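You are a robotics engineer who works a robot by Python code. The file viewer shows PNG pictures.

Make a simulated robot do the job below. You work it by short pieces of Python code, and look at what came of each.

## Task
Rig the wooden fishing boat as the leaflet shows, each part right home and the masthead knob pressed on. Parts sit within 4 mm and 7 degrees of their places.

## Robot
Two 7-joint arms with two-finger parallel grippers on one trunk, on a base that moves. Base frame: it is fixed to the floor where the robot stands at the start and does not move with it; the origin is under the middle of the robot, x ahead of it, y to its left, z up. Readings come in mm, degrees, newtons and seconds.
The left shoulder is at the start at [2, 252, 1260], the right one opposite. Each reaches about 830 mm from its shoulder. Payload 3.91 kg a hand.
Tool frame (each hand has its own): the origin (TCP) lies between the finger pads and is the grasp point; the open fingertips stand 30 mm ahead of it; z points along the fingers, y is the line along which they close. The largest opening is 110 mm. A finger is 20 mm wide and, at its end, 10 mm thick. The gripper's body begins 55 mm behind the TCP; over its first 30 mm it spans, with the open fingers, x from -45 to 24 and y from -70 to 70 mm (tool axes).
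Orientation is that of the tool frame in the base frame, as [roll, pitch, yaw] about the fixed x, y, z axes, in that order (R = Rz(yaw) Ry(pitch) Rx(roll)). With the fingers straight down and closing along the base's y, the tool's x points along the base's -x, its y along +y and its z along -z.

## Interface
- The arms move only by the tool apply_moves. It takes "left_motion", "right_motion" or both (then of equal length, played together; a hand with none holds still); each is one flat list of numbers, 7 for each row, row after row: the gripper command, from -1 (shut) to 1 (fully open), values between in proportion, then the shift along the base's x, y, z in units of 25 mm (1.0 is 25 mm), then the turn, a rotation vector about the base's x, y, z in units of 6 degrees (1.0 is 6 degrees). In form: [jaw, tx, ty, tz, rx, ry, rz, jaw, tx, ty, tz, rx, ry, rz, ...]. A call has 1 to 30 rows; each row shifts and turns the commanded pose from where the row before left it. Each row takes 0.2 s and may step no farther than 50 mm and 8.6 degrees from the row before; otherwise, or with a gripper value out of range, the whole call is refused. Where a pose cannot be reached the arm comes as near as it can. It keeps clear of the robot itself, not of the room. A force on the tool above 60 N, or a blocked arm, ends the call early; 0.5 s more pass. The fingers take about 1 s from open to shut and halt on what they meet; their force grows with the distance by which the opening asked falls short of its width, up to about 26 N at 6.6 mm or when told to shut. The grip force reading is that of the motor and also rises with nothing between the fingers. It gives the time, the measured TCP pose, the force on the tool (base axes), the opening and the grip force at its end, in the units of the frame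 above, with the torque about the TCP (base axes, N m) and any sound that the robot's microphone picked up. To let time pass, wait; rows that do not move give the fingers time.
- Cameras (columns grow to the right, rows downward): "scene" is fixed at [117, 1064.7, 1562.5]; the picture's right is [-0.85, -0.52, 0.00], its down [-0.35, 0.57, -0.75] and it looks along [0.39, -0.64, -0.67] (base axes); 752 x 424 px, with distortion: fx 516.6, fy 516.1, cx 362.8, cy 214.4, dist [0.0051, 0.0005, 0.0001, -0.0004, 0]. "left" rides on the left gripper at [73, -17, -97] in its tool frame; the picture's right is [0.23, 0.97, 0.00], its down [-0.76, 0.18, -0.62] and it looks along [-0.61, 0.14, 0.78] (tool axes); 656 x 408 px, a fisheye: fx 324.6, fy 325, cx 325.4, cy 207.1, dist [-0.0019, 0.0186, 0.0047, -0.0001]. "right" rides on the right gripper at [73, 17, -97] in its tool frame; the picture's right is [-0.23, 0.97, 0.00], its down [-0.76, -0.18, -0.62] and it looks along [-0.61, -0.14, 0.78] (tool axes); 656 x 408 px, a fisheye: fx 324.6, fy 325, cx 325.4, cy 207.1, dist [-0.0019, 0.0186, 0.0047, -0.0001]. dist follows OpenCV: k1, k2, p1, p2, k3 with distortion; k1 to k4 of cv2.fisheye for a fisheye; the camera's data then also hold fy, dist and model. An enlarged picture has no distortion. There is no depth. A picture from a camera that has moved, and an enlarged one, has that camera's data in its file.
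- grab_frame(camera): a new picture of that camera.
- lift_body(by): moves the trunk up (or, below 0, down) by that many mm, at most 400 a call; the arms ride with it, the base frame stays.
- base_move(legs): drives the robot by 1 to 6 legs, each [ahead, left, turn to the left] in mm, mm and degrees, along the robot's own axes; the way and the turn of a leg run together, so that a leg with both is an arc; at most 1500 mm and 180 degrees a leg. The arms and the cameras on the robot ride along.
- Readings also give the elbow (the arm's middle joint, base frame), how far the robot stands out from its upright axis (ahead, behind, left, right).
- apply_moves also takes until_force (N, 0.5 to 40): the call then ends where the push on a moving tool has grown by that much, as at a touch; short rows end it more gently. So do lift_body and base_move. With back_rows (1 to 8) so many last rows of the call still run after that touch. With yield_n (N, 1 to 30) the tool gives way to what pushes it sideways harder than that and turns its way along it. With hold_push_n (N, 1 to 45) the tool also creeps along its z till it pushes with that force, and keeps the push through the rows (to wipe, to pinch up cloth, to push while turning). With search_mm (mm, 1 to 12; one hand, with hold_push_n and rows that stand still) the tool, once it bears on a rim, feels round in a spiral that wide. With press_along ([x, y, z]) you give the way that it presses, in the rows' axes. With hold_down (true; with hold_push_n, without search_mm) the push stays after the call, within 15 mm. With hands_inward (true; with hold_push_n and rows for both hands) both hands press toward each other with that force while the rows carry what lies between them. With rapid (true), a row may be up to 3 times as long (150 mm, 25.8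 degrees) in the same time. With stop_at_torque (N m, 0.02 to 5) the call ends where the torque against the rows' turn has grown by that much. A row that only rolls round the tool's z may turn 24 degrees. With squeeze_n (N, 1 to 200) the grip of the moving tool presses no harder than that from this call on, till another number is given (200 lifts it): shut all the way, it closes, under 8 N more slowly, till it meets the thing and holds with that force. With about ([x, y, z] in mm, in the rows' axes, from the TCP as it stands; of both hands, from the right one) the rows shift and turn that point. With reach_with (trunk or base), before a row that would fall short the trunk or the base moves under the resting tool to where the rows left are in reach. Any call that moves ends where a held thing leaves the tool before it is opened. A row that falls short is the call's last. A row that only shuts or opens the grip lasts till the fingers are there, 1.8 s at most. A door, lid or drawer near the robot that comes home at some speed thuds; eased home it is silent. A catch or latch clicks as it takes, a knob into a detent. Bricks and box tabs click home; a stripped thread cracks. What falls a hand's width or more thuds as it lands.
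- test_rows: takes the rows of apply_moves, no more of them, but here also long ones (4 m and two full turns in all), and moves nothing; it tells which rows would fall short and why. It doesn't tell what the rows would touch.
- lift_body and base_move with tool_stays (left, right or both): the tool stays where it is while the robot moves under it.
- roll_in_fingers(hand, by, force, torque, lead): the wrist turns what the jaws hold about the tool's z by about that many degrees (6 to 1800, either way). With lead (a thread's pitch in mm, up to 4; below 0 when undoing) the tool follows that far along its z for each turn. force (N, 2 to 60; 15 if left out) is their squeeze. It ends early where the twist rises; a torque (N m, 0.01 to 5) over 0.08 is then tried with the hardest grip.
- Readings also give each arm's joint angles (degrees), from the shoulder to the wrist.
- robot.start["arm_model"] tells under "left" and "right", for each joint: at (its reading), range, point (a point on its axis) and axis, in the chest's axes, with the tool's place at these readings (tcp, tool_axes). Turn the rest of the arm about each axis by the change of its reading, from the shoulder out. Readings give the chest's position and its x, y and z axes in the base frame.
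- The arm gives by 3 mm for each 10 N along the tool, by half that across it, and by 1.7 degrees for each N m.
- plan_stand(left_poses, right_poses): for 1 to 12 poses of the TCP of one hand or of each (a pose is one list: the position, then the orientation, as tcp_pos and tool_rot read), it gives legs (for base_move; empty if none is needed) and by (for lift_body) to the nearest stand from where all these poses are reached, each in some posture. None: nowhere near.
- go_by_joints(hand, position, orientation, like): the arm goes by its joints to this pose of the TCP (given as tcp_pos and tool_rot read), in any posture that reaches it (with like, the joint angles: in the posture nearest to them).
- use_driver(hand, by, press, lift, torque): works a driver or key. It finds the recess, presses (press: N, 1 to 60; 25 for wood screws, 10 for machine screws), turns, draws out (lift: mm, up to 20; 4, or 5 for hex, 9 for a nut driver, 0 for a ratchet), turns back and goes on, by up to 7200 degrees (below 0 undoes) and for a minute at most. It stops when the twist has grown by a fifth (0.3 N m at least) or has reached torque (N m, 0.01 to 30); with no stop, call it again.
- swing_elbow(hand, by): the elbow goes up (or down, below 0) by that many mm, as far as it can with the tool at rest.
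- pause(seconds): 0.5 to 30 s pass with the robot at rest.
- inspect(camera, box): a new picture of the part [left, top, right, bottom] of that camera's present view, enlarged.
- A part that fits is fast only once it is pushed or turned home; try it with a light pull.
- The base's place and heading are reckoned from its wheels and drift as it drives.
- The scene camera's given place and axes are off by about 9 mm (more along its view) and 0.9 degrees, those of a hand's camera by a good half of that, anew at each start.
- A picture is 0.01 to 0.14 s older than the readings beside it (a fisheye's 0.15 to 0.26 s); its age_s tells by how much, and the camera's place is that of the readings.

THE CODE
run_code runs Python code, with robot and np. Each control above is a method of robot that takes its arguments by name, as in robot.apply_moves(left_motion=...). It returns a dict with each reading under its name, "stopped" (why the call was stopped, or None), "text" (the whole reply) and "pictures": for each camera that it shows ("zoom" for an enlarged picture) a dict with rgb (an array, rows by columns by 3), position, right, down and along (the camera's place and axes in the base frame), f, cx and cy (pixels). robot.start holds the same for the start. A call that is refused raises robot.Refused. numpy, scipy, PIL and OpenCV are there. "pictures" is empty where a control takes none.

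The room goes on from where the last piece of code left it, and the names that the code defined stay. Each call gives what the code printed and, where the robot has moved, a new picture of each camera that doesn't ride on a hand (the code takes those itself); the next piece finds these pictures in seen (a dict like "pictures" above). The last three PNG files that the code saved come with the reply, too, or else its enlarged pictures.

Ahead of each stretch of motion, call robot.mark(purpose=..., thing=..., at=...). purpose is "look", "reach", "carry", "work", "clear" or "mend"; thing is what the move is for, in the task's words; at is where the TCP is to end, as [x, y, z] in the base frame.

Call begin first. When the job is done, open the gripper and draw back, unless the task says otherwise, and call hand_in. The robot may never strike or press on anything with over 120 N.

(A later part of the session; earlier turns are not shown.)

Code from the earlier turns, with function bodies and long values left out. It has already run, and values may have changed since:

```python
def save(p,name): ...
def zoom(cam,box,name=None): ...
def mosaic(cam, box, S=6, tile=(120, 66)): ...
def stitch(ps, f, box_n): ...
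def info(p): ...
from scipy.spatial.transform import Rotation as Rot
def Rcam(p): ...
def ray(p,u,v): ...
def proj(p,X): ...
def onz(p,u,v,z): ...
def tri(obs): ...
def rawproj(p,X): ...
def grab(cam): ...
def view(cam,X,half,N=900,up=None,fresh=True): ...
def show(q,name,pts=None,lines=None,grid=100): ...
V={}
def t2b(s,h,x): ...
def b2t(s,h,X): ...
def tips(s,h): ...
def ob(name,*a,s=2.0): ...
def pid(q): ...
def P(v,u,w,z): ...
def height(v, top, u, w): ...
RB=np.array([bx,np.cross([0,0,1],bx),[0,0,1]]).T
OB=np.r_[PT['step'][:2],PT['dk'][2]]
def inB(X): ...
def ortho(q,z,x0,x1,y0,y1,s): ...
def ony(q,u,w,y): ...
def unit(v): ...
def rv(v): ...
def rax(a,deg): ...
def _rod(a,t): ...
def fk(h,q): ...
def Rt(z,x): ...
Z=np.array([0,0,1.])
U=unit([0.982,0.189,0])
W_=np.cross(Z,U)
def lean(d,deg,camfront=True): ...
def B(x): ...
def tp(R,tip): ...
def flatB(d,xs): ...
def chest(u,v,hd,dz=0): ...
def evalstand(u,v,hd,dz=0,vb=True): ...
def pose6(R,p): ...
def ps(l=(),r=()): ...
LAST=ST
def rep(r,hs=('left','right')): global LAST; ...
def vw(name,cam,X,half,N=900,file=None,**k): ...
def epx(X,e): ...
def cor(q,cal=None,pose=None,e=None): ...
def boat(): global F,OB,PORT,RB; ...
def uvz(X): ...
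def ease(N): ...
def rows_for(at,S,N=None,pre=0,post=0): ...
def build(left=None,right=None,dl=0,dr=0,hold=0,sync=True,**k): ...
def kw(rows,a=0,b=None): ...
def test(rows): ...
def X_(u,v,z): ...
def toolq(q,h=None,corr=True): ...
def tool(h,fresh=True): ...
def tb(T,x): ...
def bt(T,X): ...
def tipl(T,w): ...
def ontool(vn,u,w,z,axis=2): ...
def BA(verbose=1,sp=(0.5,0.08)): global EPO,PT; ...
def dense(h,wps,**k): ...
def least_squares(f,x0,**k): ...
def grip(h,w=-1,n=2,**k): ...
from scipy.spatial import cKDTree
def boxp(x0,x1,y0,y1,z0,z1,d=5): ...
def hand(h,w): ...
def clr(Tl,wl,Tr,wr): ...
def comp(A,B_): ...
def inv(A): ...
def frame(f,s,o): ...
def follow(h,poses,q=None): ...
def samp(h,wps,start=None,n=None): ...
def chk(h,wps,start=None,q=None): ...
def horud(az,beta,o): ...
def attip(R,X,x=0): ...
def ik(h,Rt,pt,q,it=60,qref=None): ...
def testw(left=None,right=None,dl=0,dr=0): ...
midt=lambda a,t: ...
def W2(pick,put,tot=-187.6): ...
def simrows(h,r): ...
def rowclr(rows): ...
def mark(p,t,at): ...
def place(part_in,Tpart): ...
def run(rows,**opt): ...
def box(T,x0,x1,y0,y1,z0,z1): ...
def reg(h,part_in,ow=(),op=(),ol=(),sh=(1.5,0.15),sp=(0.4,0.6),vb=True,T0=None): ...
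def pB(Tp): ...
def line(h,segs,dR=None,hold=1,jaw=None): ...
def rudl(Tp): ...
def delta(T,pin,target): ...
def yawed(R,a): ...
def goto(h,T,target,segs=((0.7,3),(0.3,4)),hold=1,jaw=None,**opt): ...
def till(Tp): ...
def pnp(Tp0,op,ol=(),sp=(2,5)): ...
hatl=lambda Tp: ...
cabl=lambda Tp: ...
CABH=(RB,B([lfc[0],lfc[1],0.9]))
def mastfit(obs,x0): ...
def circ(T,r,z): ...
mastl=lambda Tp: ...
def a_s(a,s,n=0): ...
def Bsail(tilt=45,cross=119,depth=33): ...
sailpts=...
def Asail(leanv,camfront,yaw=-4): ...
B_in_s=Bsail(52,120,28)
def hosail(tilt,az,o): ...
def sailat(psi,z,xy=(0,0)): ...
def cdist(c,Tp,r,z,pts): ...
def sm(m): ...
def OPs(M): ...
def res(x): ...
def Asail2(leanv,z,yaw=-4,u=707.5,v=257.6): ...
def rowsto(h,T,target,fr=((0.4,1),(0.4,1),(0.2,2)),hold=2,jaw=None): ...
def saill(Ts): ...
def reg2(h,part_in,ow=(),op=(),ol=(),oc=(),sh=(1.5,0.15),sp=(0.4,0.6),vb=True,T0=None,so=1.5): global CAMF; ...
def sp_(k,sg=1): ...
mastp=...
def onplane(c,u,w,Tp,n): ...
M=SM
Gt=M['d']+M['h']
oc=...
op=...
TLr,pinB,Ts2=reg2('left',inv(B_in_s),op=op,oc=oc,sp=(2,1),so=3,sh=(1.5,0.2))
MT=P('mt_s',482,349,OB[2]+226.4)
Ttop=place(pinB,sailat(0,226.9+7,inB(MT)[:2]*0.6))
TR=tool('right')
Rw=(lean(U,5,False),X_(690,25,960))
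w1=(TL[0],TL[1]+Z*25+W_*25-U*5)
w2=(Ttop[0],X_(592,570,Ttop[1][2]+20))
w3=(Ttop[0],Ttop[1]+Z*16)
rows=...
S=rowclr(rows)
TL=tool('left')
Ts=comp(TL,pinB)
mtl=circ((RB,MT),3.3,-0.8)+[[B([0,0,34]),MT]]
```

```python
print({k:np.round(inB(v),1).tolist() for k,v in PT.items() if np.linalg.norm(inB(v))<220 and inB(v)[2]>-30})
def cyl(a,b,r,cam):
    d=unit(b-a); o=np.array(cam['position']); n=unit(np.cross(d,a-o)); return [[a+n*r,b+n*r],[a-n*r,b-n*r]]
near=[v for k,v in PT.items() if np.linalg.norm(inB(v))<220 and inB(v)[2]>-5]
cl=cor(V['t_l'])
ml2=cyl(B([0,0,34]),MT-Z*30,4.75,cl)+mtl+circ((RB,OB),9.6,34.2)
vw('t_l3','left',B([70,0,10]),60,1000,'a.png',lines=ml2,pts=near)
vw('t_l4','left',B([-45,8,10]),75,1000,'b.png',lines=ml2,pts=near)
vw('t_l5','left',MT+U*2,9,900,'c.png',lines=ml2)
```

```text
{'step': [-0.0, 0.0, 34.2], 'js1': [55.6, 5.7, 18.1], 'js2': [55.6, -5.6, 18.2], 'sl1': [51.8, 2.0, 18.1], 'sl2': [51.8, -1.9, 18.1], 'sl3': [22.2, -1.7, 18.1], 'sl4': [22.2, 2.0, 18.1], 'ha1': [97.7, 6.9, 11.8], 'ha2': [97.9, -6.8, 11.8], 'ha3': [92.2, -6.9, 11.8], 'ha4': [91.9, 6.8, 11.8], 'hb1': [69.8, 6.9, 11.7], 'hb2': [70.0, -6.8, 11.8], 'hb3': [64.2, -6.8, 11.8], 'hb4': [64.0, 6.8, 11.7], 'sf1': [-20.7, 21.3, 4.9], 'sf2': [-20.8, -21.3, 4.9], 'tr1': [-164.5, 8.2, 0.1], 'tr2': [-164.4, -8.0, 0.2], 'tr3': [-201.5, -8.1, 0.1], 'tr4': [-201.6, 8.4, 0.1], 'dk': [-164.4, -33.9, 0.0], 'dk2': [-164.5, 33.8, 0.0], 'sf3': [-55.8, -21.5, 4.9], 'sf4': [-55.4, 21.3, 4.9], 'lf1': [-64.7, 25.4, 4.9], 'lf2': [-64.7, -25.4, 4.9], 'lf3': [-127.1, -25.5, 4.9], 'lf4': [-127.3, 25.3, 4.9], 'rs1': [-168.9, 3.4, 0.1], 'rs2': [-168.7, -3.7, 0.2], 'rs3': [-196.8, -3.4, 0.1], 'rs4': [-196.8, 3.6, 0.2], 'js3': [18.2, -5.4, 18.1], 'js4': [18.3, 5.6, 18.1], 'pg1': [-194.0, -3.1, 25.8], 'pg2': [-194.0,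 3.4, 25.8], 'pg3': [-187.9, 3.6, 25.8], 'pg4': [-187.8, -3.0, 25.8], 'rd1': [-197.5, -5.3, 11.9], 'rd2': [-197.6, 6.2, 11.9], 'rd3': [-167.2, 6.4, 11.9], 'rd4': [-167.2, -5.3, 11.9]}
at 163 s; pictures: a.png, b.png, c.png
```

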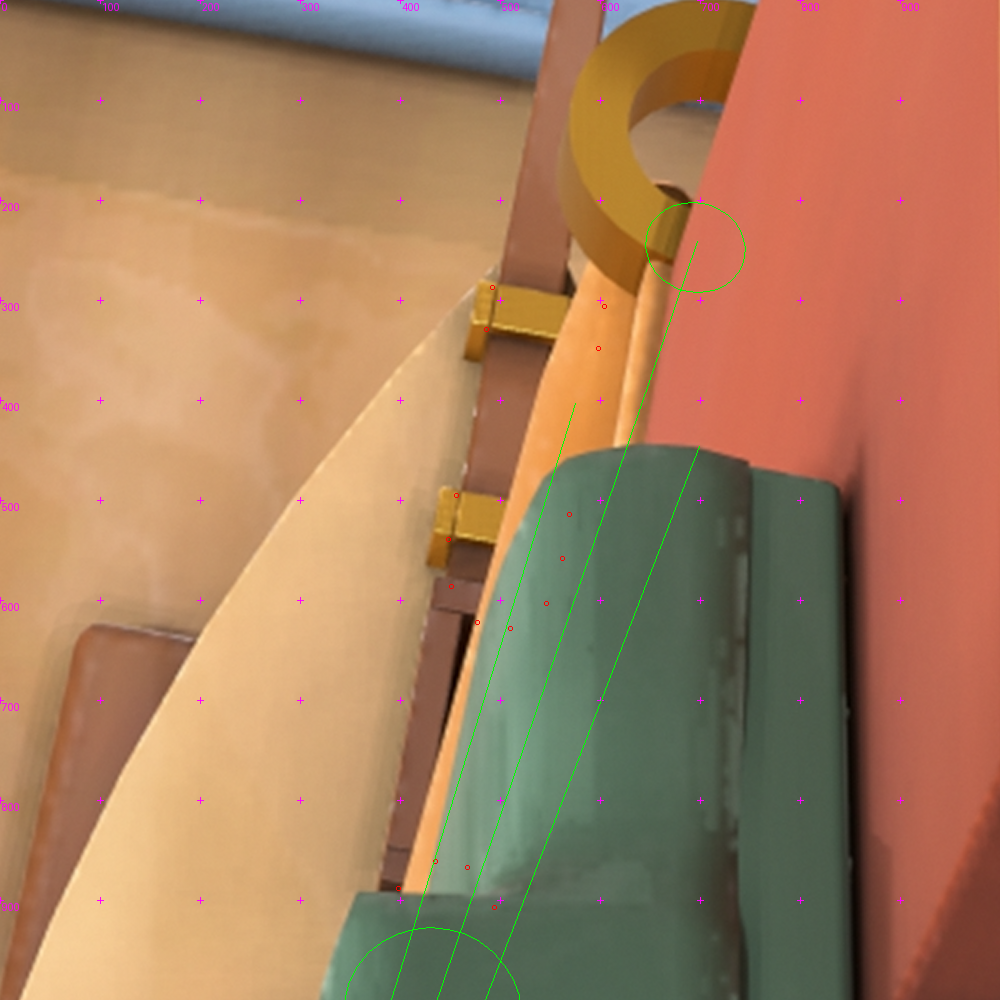

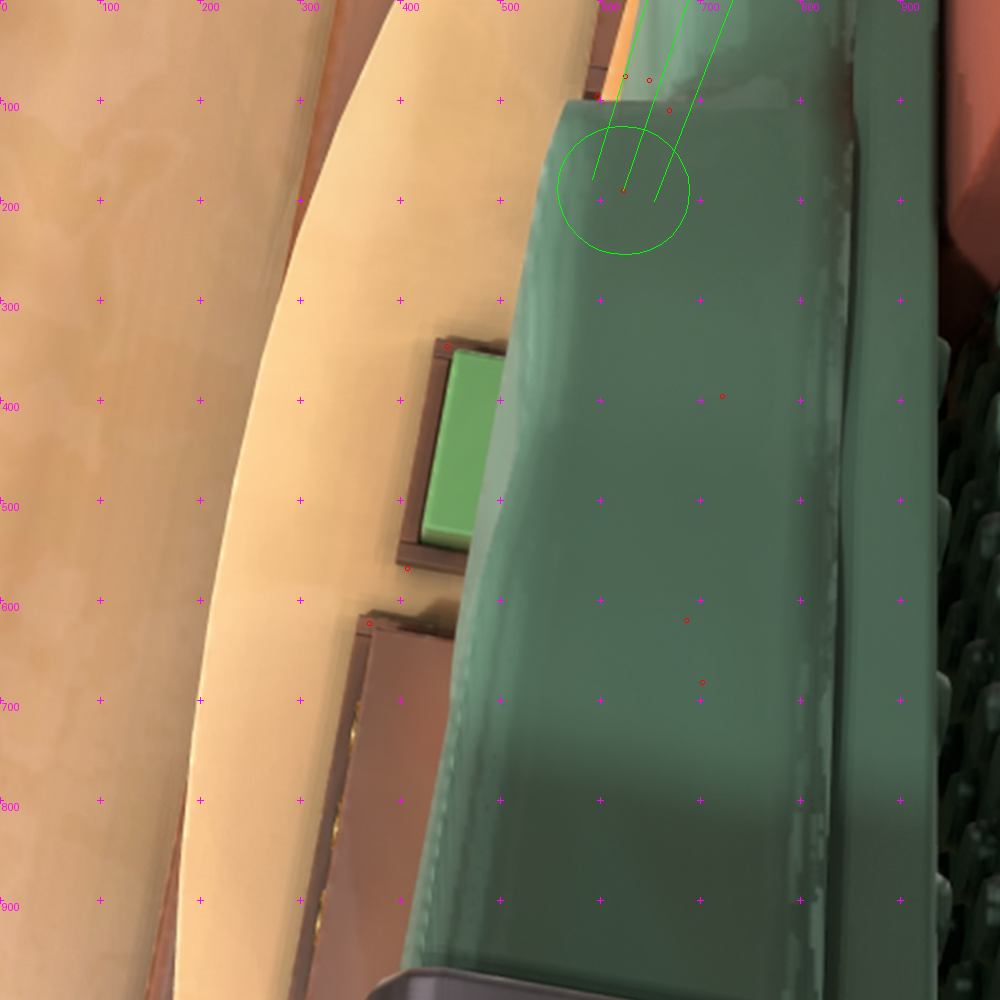

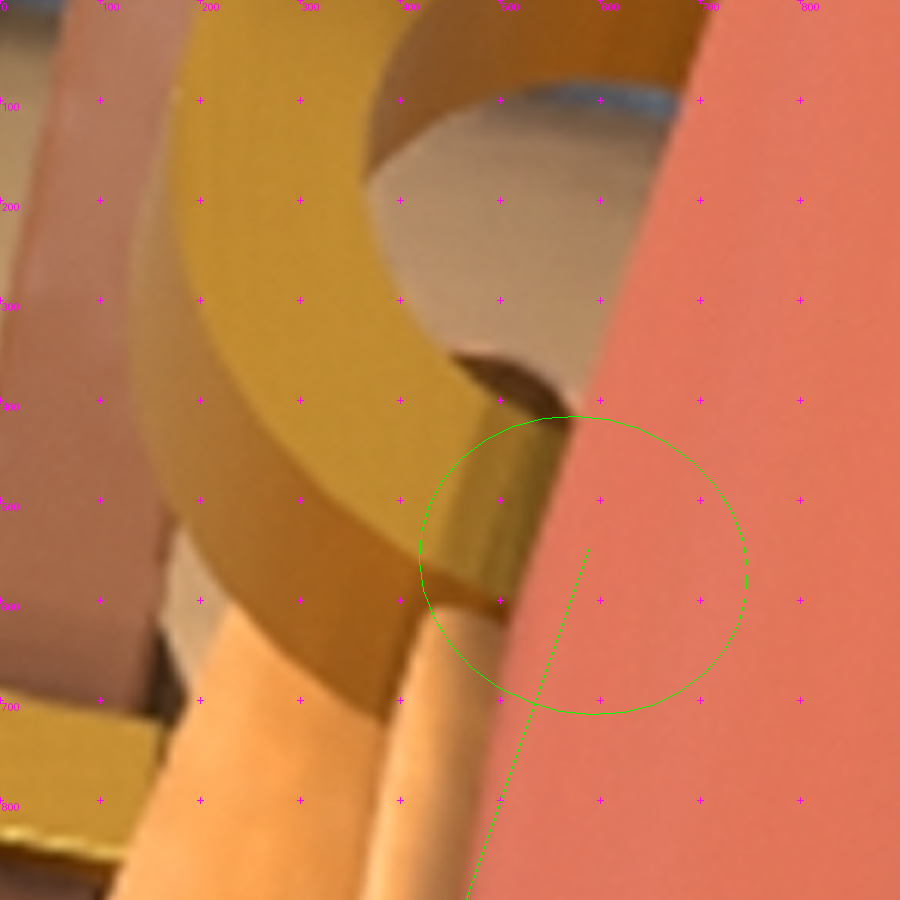

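```python
ow=[('t_l3',477,280,'ha1'),('t_l3',470,322,'ha4'),('t_l3',441,487,'hb1'),('t_l3',434,531,'hb4'),('t_l3',436,577,'js1'),('t_l3',463,614,'sl1'),('t_l3',382,880,'js4'),('t_l4',437,338,'sf1'),('t_l4',396,562,'sf4'),('t_l4',359,615,'lf1')]
oc=[('t_l',M['ro'],M['h'],[(298,380),(340,270),(400,230),(480,214),(330,480),(400,548)]),('t_l',M['ri'],M['h'],[(376,385),(400,315),(470,283),(410,460),(450,485)]),('t_l',M['ro'],0,[(280,440),(320,560),(385,610)]),('t_l',M['ri'],0,[(400,370),(450,354),(495,357)])]
op=[('t_l2',605,625,a_s(94.7,150.8)),('t_l2',597,205,sp_('Gt'))]
TLr,pinB2,Ts2=reg2('left',pinB,ow=ow,op=op,oc=oc,sp=(0.3,0.15),sh=(1.5,0.12)); pB(Ts2)
c5=CAMF('t_l5'); c3=CAMF('t_l3'); cs=cor(V['mt_s'])
def res(x):
    Tm=(RB,B(x)); r=[cdist(c5,Tm,3.3,-0.9,[(452,352),(500,358),(540,378),(568,410)])/6]
    # port edge of the shaft
    a,b=cyl(B([0,0,34]),B(np.array(x)*[.87,.87,1]-[0,0,30]),4.75,c3)[0]; a2,b2=cyl(B([0,0,34]),B(np.array(x)*[.87,.87,1]-[0,0,30]),4.75,c3)[1]
    if proj(c3,a)[0]>proj(c3,a2)[0]: a,b=a2,b2
    A_,B2=proj(c3,a),proj(c3,b); d=unit(B2-A_)
    for p in [(540,385),(500,535),(445,740),(403,890)]:
        e=np.array(p)-A_; r.append([(d[0]*e[1]-d[1]*e[0])/3])
    r.append((proj(cs,B(x))-[482,349])/8); r.append([(x[2]-226.6)/0.7])
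    return np.concatenate(r)
s=least_squares(res,[0,0,226.5]); print('masthead',s.x,np.round(s.fun,1)); MTb=s.x; MT=B(MTb)
print('masthead in sail frame',bt(Ts2,MT))
```

```text
hand corr [-1.62  0.52  0.46  0.01  0.06 -0.04] in-hand corr [-0.13 -0.06 -0.16 -0.02  0.22 -0.01] other [0. 0. 0.] 
res px [1, 0, 1, 0, 0, 0, 0, 0, 0, 1, -1, 0, 1, -1, -1, 2, 1, -1, 0, 1, 0, 2, 0, -1, -1, 0, -1, -1, 0, 4, 0, 3, 0, 0, -3, -1, 1, -2, 1, -1, -2]
part in boat: pos [ -1.27  -2.16 233.78] rot [ 0.04  0.22 -0.18]
masthead [ -0.8   -0.15 225.91] [ 0.2  0.5  0.2 -1.2  0.1  0.4  0.7  0.3 -1.  -0.3 -1. ]
masthead in sail frame [ 0.49  2.01 -7.88]
at 163 s; pictures: none, as the robot has not moved
```

```python
def mastax(z): return np.array([MTb[0],MTb[1],0])*(z-10)/216+[0,0,z]
Rm=RB@rv(np.radians([0,-0.15,0]))
T1=place(pinB2,(Rm,B(mastax(229)))); T2=place(pinB2,(Rm,B(mastax(140)+[0,-0.3,0])))
d1=T1[1]-TLr[1]; w=np.degrees(Rot.from_matrix(T1[0]@TLr[0].T).as_rotvec()); d2=T2[1]-T1[1]
print(d1@RB,w@RB,d2@RB)
rows=line('left',[(d1,3),(d2*0.15,4),(d2*0.85,9)],dR=w,hold=2,jaw=0); rows['left'][:,0]=-1
test(rows)
mark('carry','mainsail',place(pinB2,sailat(0,34.2))[1])
r=run(rows,until_force=4,yield_n=2.5)
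TL=tool('left'); Ts=comp(TL,pinB2); pB(Ts); print(r.get('left_mean force'))
mtl=circ((RB,MT),3.3,-0.9)+[[B([0,0,34]),MT]]
vw('u_l','left',tb(Ts,a_s(0,94)),22,900,'a.png',lines=saill(Ts)+mtl)
vw('u_l2','left',tb(Ts,a_s(-8,0)),50,1000,'b.png',lines=saill(Ts)+mtl,pts=near)
vw('u_s','scene',tb(Ts,a_s(50,0)),120,1000,'c.png',lines=saill(Ts)+mtl)
```

```text
[-0.34  1.78 -5.44] [-0.04 -0.37  0.18] [  0.33  -0.24 -89.  ]
18 rows: every row is in reach
t 168.4 stopped None
  left [ 511.   754.2 1180.7] [-179.5  -52.3  -80.9] F [-0.5 -0.1  0.9] w 2.3 g 25.1 q [  93.   62.  -75.   49.  134. -106.   88.]
   ["left joints allow a turn about the tool's z of: [260.0, -90.0]", 'stops so far: 1']
part in boat: pos [ -0.01   2.09 140.31] rot [ 0.17 -0.26  0.36]
[-0.09, 0.43, -0.26]
at 168 s; pictures: scene, a.png, b.png, c.png
```

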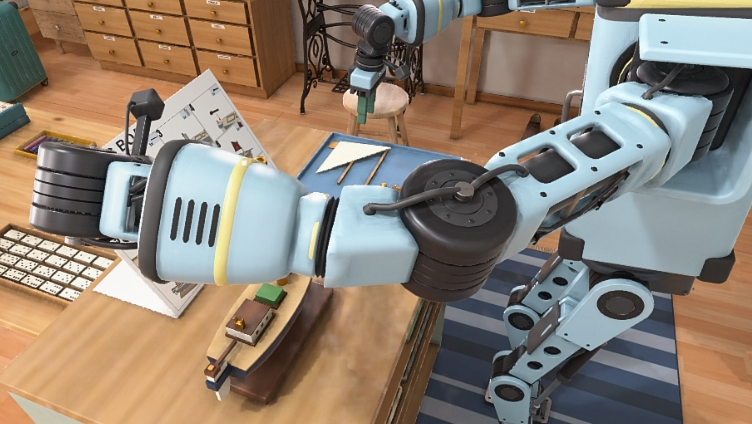

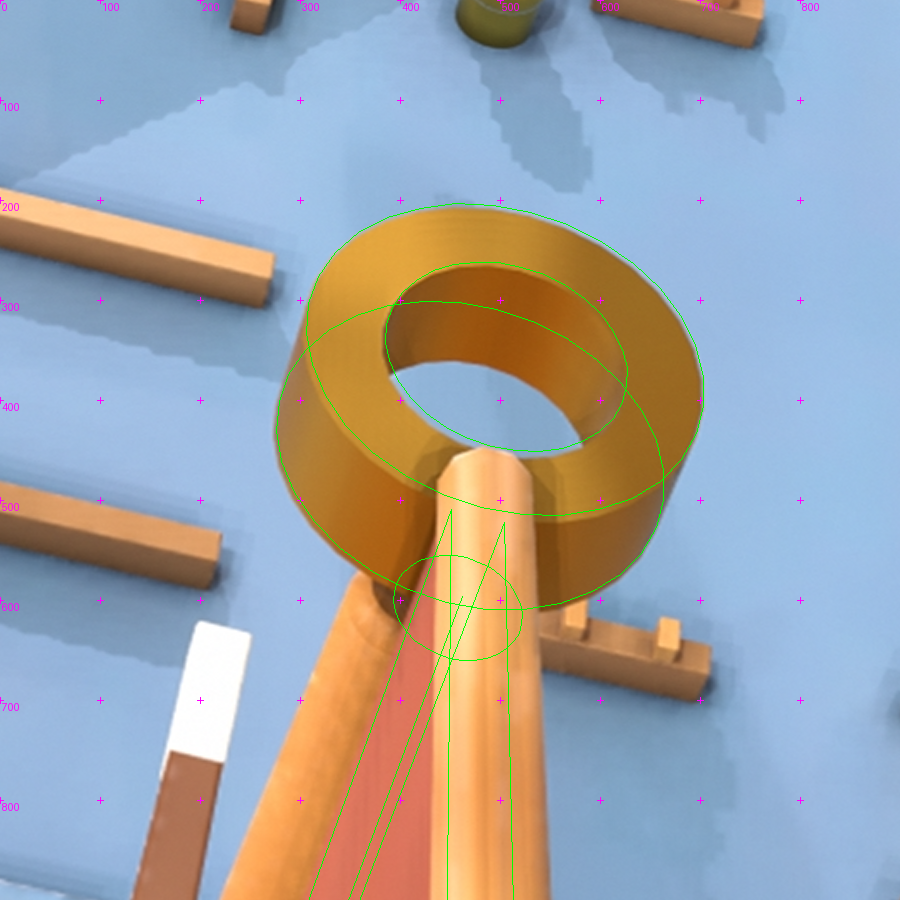

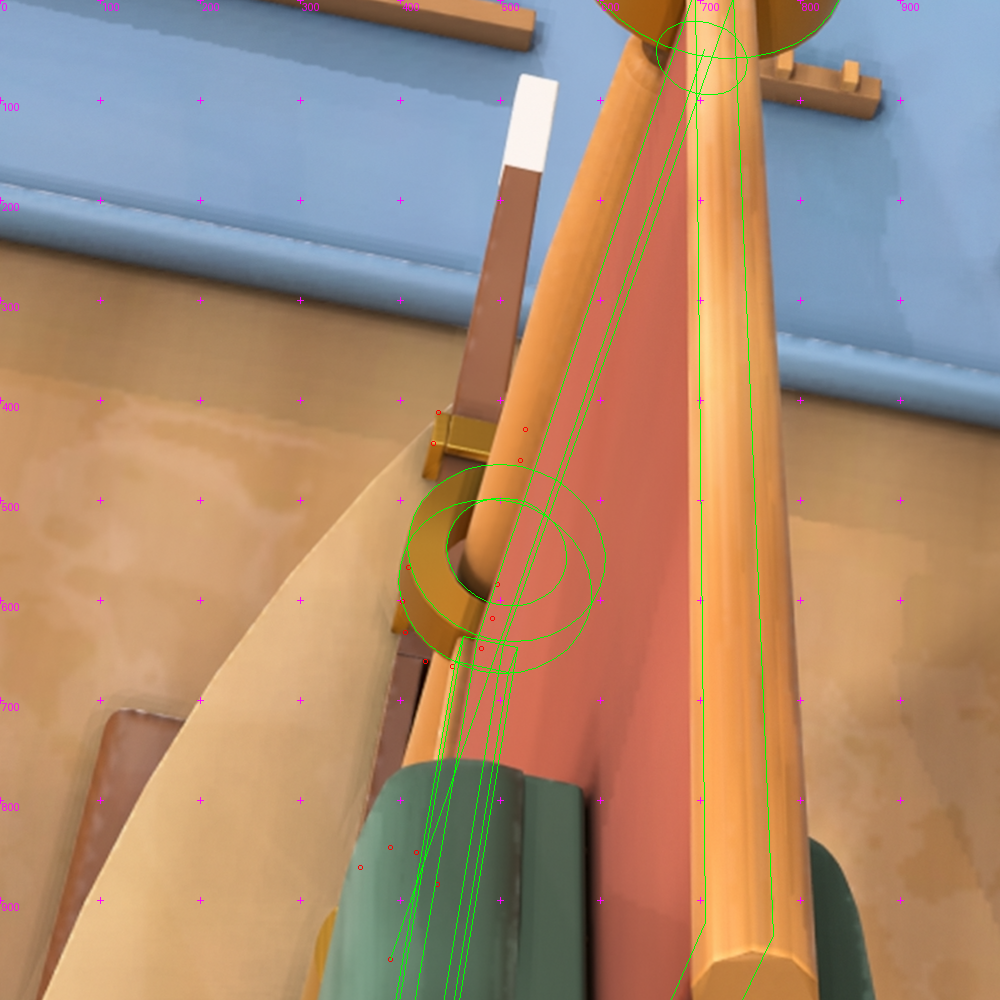

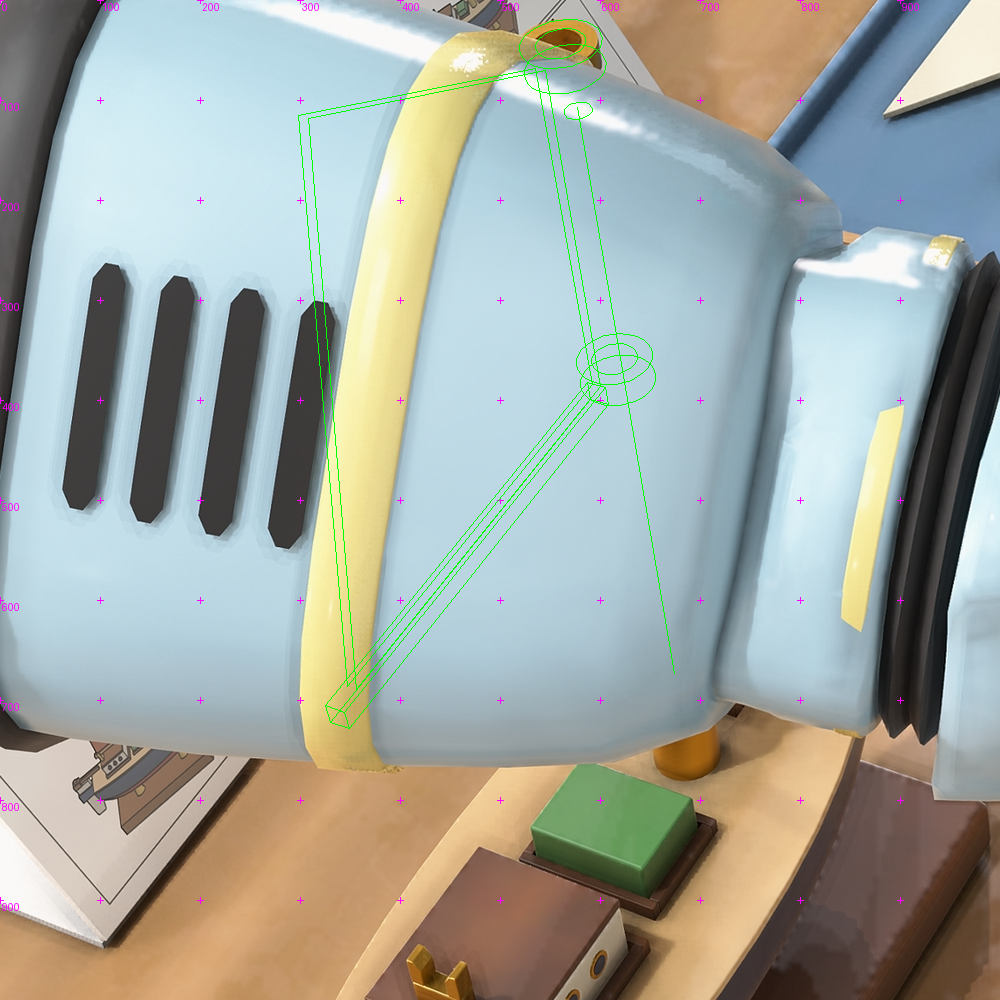

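```python
Ta=place(pinB2,(Rm,B([-0.2,1.2,122]))); Tb=place(pinB2,(Rm,B([-0.1,0.2,52])))
d1=Ta[1]-TL[1]; w=np.degrees(Rot.from_matrix(Ta[0]@TL[0].T).as_rotvec()); d2=Tb[1]-Ta[1]
print(d1@RB,w@RB,d2@RB)
rows=line('left',[(d1,5),(d2*0.9,7),(d2*0.1,2)],dR=w*0.7,hold=2,jaw=0); rows['left'][:,0]=-1
test(rows)
r=run(rows,until_force=4,yield_n=2.5)
TL=tool('left'); Ts=comp(TL,pinB2); pB(Ts); print(r.get('left_mean force'))
vw('v_l','left',tb(Ts,a_s(-5,30)),75,1000,'a.png',lines=saill(Ts)+mtl,pts=near)
vw('v_l2','left',B([-75,15,10]),75,1000,'b.png',lines=saill(Ts)+mtl,pts=near)
vw('v_s','scene',B([-80,0,50]),110,1000,'c.png',lines=saill(Ts)+mtl)
```

```text
[  0.05   0.1  -18.11] [-0.17  0.11 -0.36] [  0.1  -1.  -70. ]
16 rows: every row is in reach
t 172.9 stopped None
  left [ 511.5  755.5 1092.5] [-179.6  -52.3  -81.4] F [ 0.1  0.6 -0.2] w 2.3 g 25.3 q [  83.   61.  -74.   48.  134. -101.   79.]
   ["left joints allow a turn about the tool's z of: [250.0, -100.0]", 'stops so far: 1']
part in boat: pos [ 1.1   2.2  53.23] rot [ 0.23 -0.24 -0.09]
[-0.26, 0.35, -0.67]
at 173 s; pictures: scene, a.png, b.png, c.png
```

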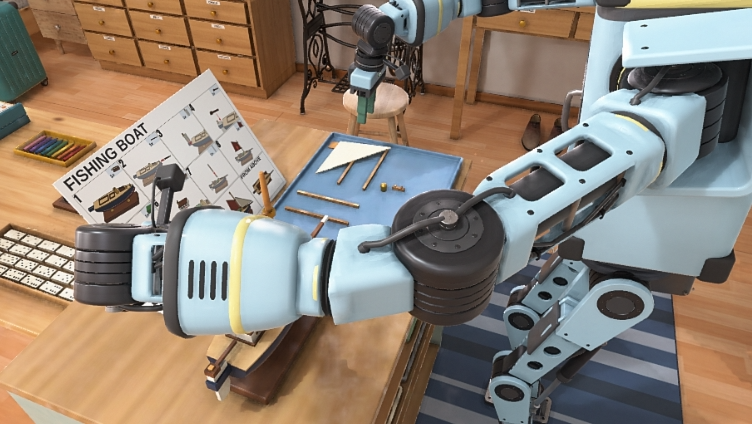

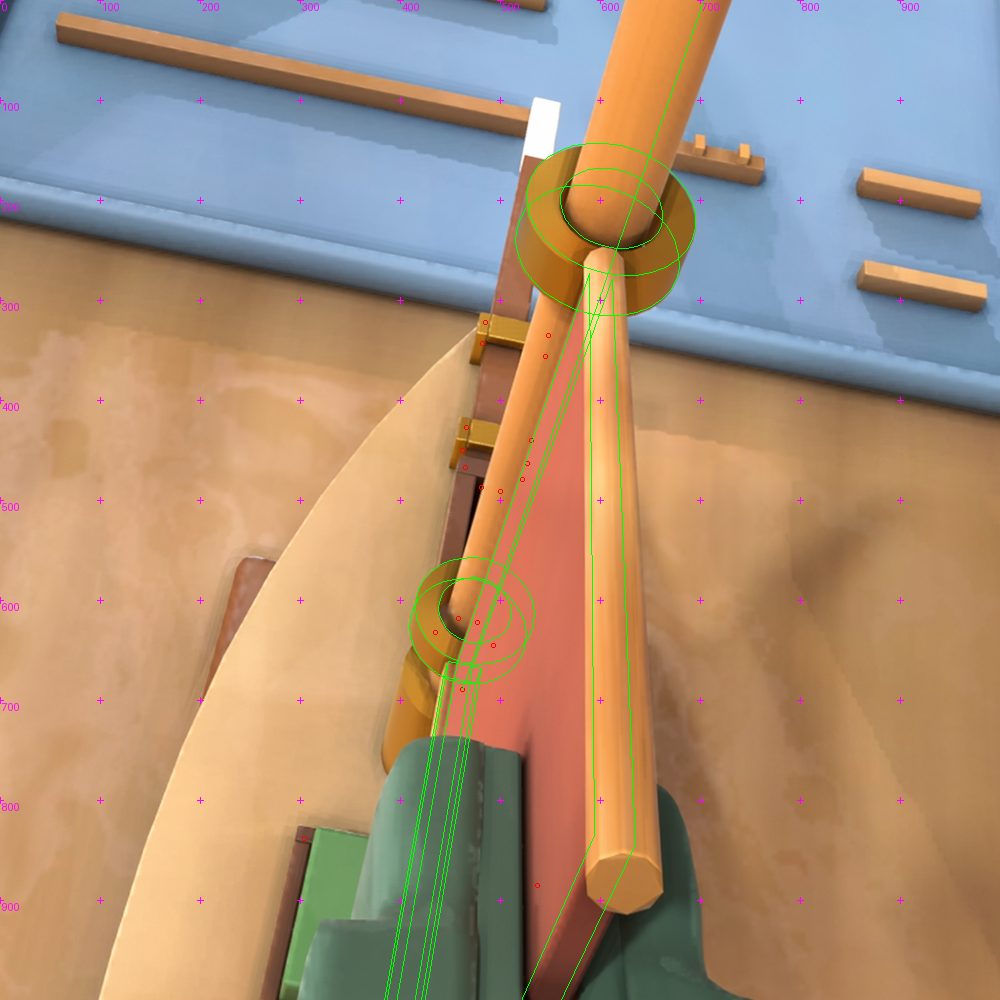

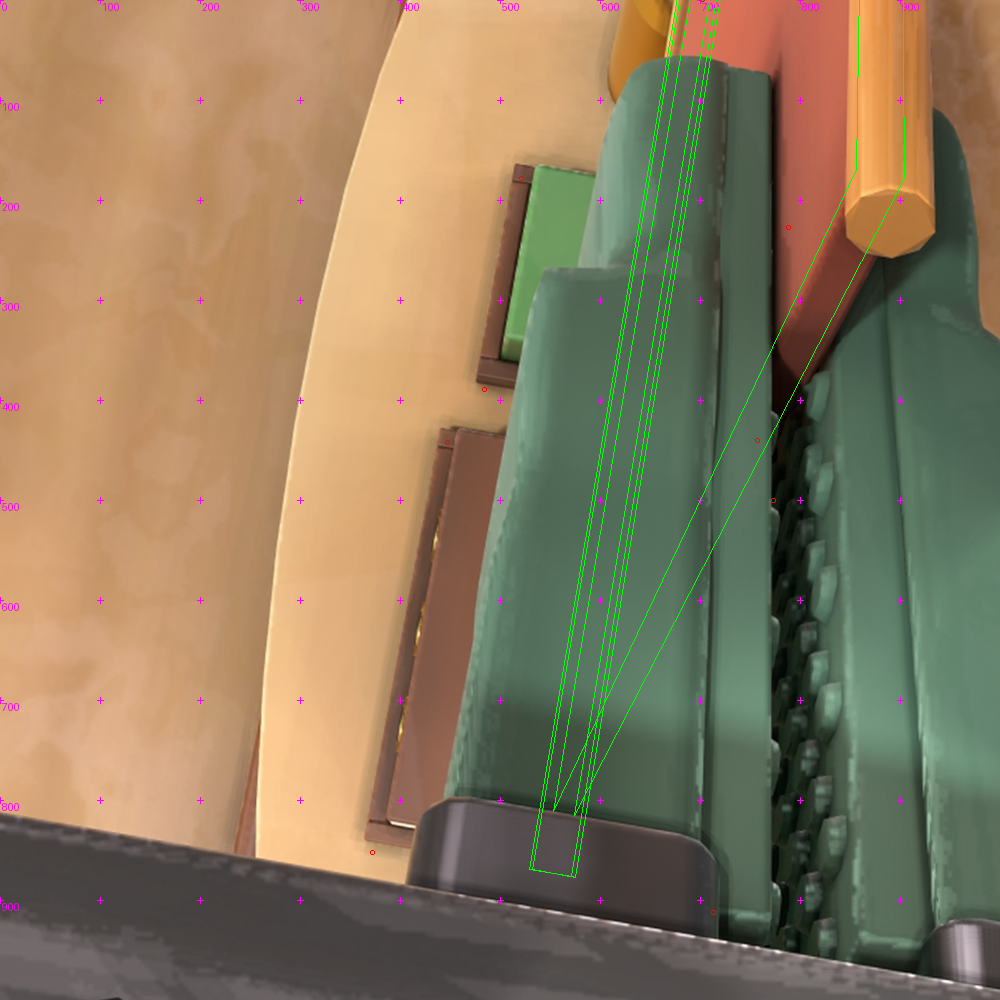

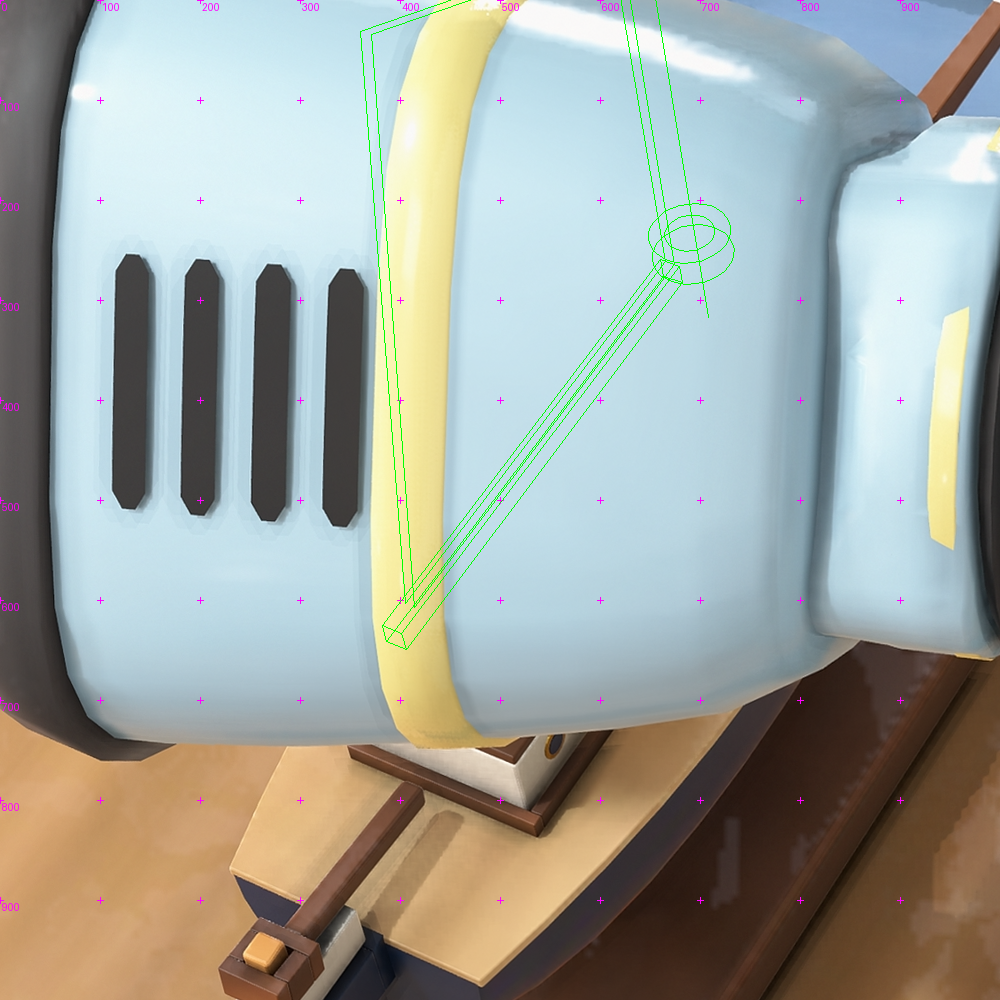

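```python
ow=[('v_l',480,313,'ha1'),('v_l',476,335,'ha4'),('v_l',461,418,'hb1'),('v_l',456,441,'hb4'),('v_l',460,457,'js1'),('v_l',477,476,'sl1'),('v_l',298,826,'sf1'),
    ('v_l2',515,163,'sf1'),('v_l2',477,377,'sf4'),('v_l2',440,428,'lf1'),('v_l2',365,838,'lf4')]
op=[('v_l',624,883,a_s(94.7,150.8)),('v_l',611,208,sp_('Gt'))]
TLr,pinB3,Ts2=reg2('left',pinB2,ow=ow,op=op,sp=(0.2,0.1),sh=(1.5,0.15)); pB(Ts2)
print('boom at crutch',inB(tb(Ts2,a_s(118,0.5))),'ring G',inB(tb(Ts2,a_s(0,100))))
print('CABH',inB(CABH[1]))
```

```text
hand corr [-1.61  1.57 -0.26  0.02  0.04 -0.03] in-hand corr [ 0.    0.02 -0.02 -0.01  0.01  0.  ] other [0. 0. 0.] 
res px [0, 0, 1, -1, 0, -1, 1, -1, 0, 1, -1, 1, 0, 0, 0, 2, 0, -2, 0, 1, 0, 0, 0, 0, 1, -1]
part in boat: pos [-0.76  0.75 52.9 ] rot [ 0.18 -0.19 -0.11]
boom at crutch [-118.76    0.98   53.  ] ring G [ -1.1    0.44 152.9 ]
CABH [-95.95  -0.04   0.9 ]
at 173 s; pictures: none, as the robot has not moved
```

```python
rows=line('left',[(RB@[0.4,-0.8,-5],2),(RB@[0,0,-15.5],8)],hold=2,jaw=0); rows['left'][:,0]=-1
r=run(rows,until_force=3)
TL=tool('left'); Ts=comp(TL,pinB2); pB(Ts); print(r.get('left_mean force'),r['left_ft_torque'])
vw('w_l','left',tb(Ts,a_s(-5,30)),75,1000,'a.png',lines=saill(Ts),pts=near)
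vw('w_l2','left',B([-75,15,10]),75,1000,'b.png',pts=near)
vw('w_l3','left',B([0,5,30]),22,900,'c.png',lines=saill(Ts))
```

```text
t 175.7 stopped stopped in row 11 (left hand): the force on the tool changed by as much as was asked; the commanded pose now lies on the row's line, as far along as the tool got
  left [ 510.4  755.2 1074.9] [-179.7  -52.3  -81.3] F [-0.4  0.   0. ] w 2.3 g 26.0 q [  80.   60.  -74.   47.  133. -100.   77.]
   ["left joints allow a turn about the tool's z of: [250.0, -100.0]", 'stops so far: 1', "stopped in row 11 (left hand): the force on the tool changed by as much as was asked; the commanded pose now lies on the row's line, as far along as the tool got"]
part in boat: pos [-0.02 -0.08 34.99] rot [ 0.24 -0.17 -0.14]
None [-0.01, 0.02, 0.03]
at 176 s; pictures: scene, a.png, b.png, c.png
```

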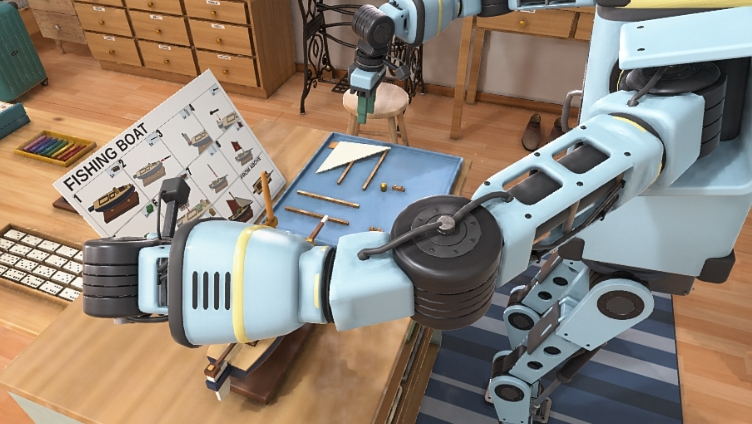

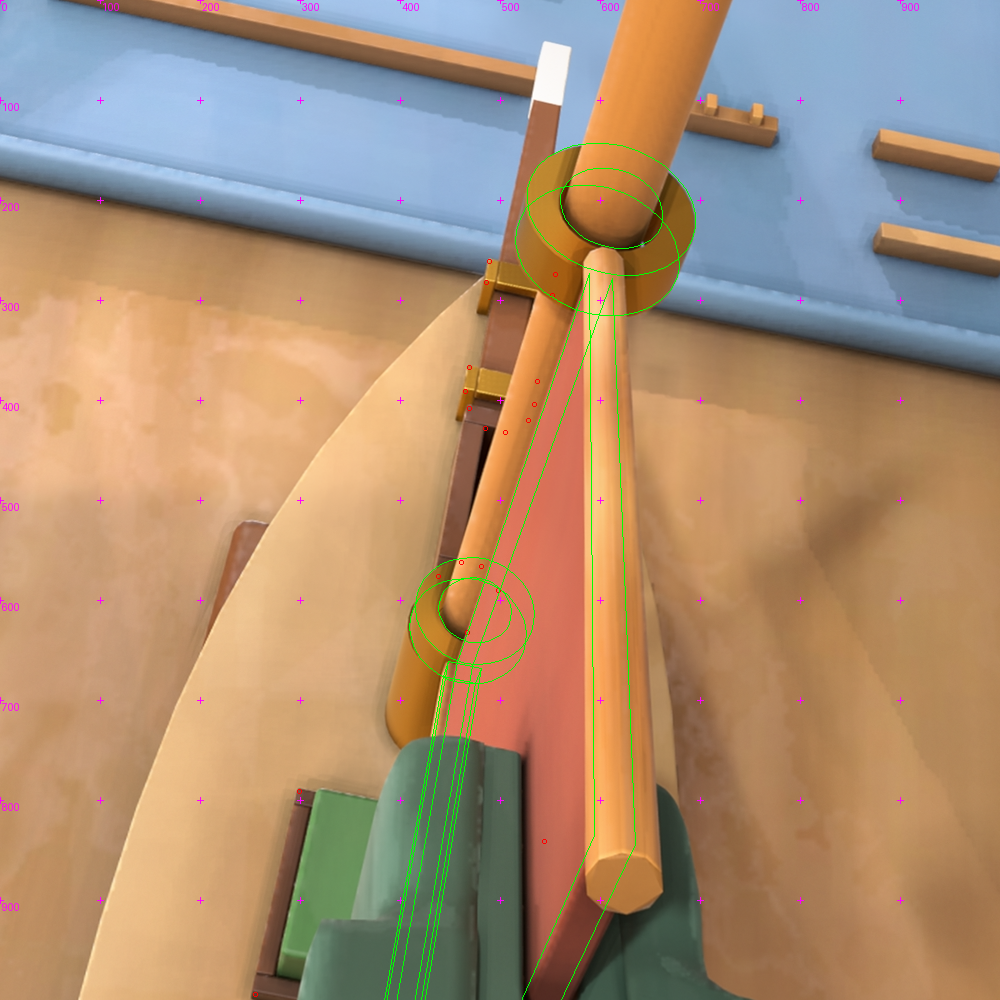

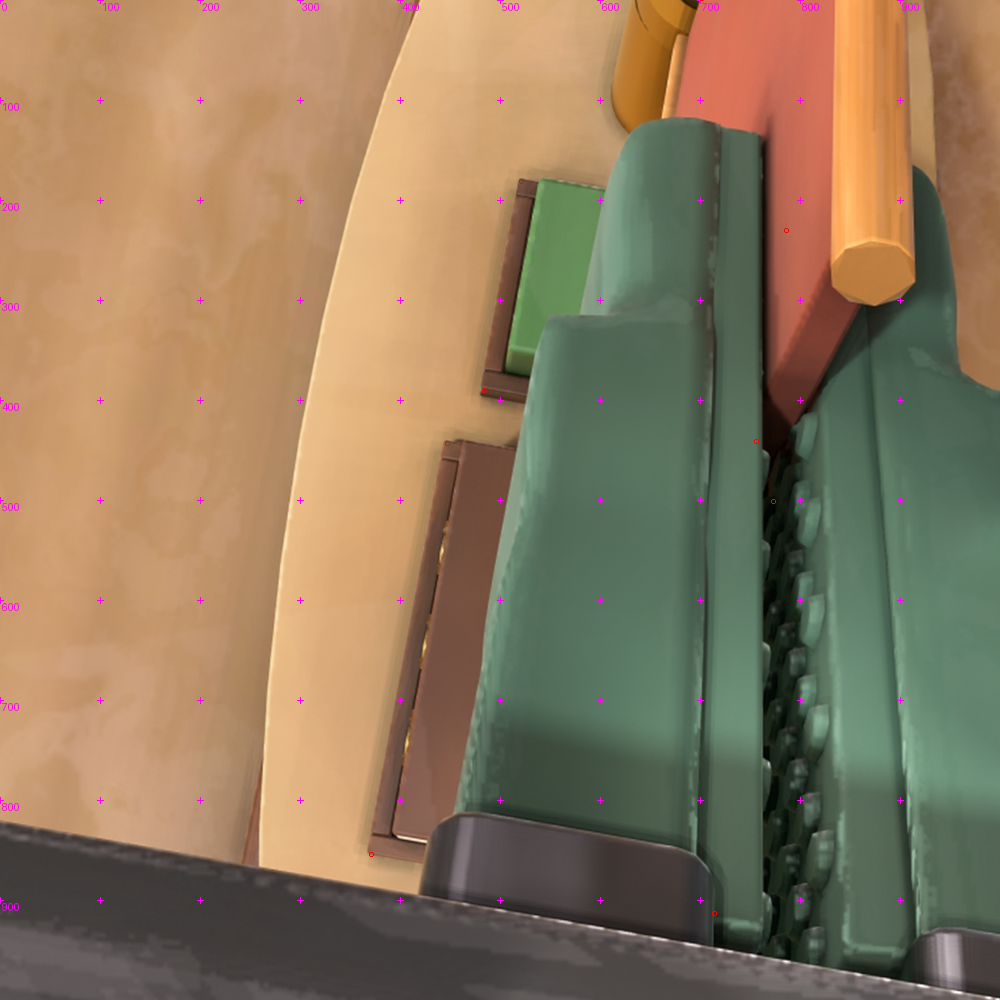

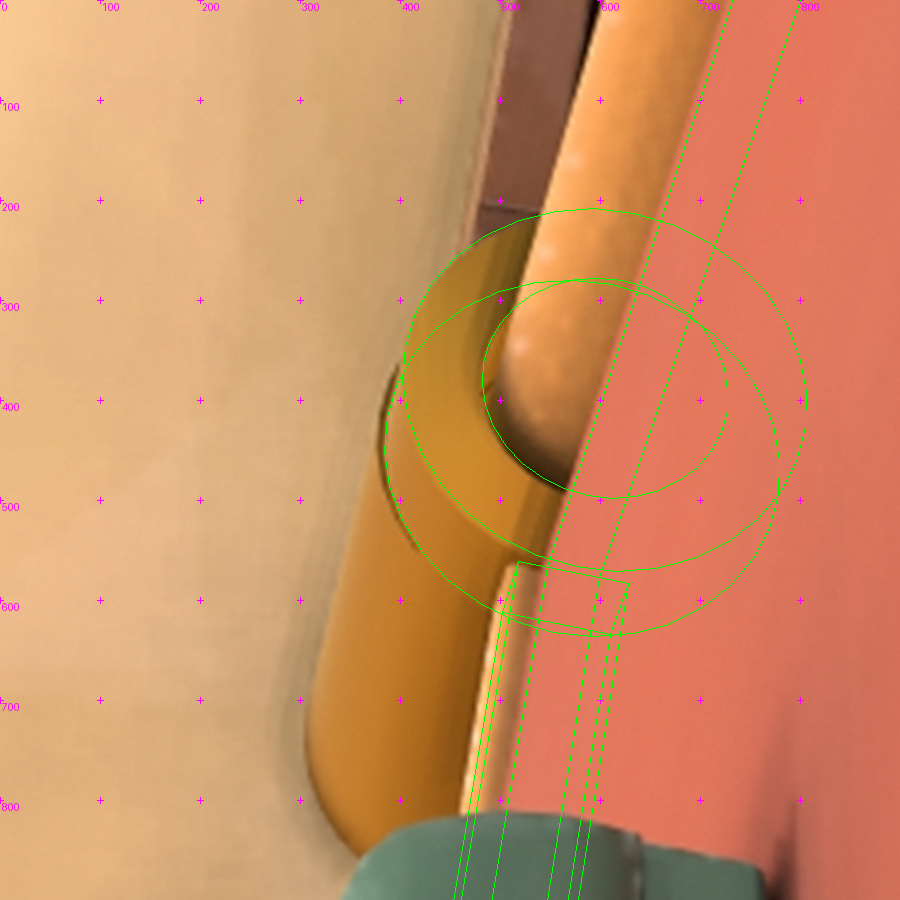

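```python
TR=tool('right')
jp=[X_(632.3,0.3,841.6),X_(771.3,-2.2,827.5),X_(773.5,146.4,827.6)]
vw('j_r','right',X_(715,55,832),110,1000,'a.png',pts=jp)
vw('j_r2','right',X_(780,16,827),28,900,'b.png',pts=jp)
vw('j_s2','scene',X_(780,16,827),28,900,'c.png',pts=jp)
for lv in (0,4,8):
    A=attip(lean(U,lv,False),X_(783,19,824.6)); print(lv,end=' '); testw(right=[A])
for u in (740,760,783):
    print(u,end=' '); testw(right=[(lean(U,2,False),X_(u,19,985))])
R_,p_,Ps_,As_=fk('left',np.array(LAST['left_joint angles'])); print(np.round(Ps_),np.round(p_))
```

```text
0 right hand would fall short: row 1 (row 1: the arm is stretched; short by 19.0 mm and 1.0 degrees; the last pose is in reach with the trunk moved by -100.0 mm; with reach_with the robot looks for a place from which the rows are in reach)
4 right hand would fall short: row 1 (row 1: the arm is stretched; short by 5.0 mm and 0.0 degrees; the last pose is in reach with the trunk moved by -50.0 mm; with reach_with the robot looks for a place from which the rows are in reach)
8 every row is in reach
740 every row is in reach
760 every row is in reach
783 every row is in reach
[[ 20. 182.   0.]
 [ 20. 252.   0.]
 [ 69. 339.  -8.]
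 [209. 527. -23.]
 [297. 579. -24.]
 [500. 629. -14.]
 [503. 586. -48.]] [ 510.  479. -130.]
at 176 s; pictures: scene, a.png, b.png, c.png
```

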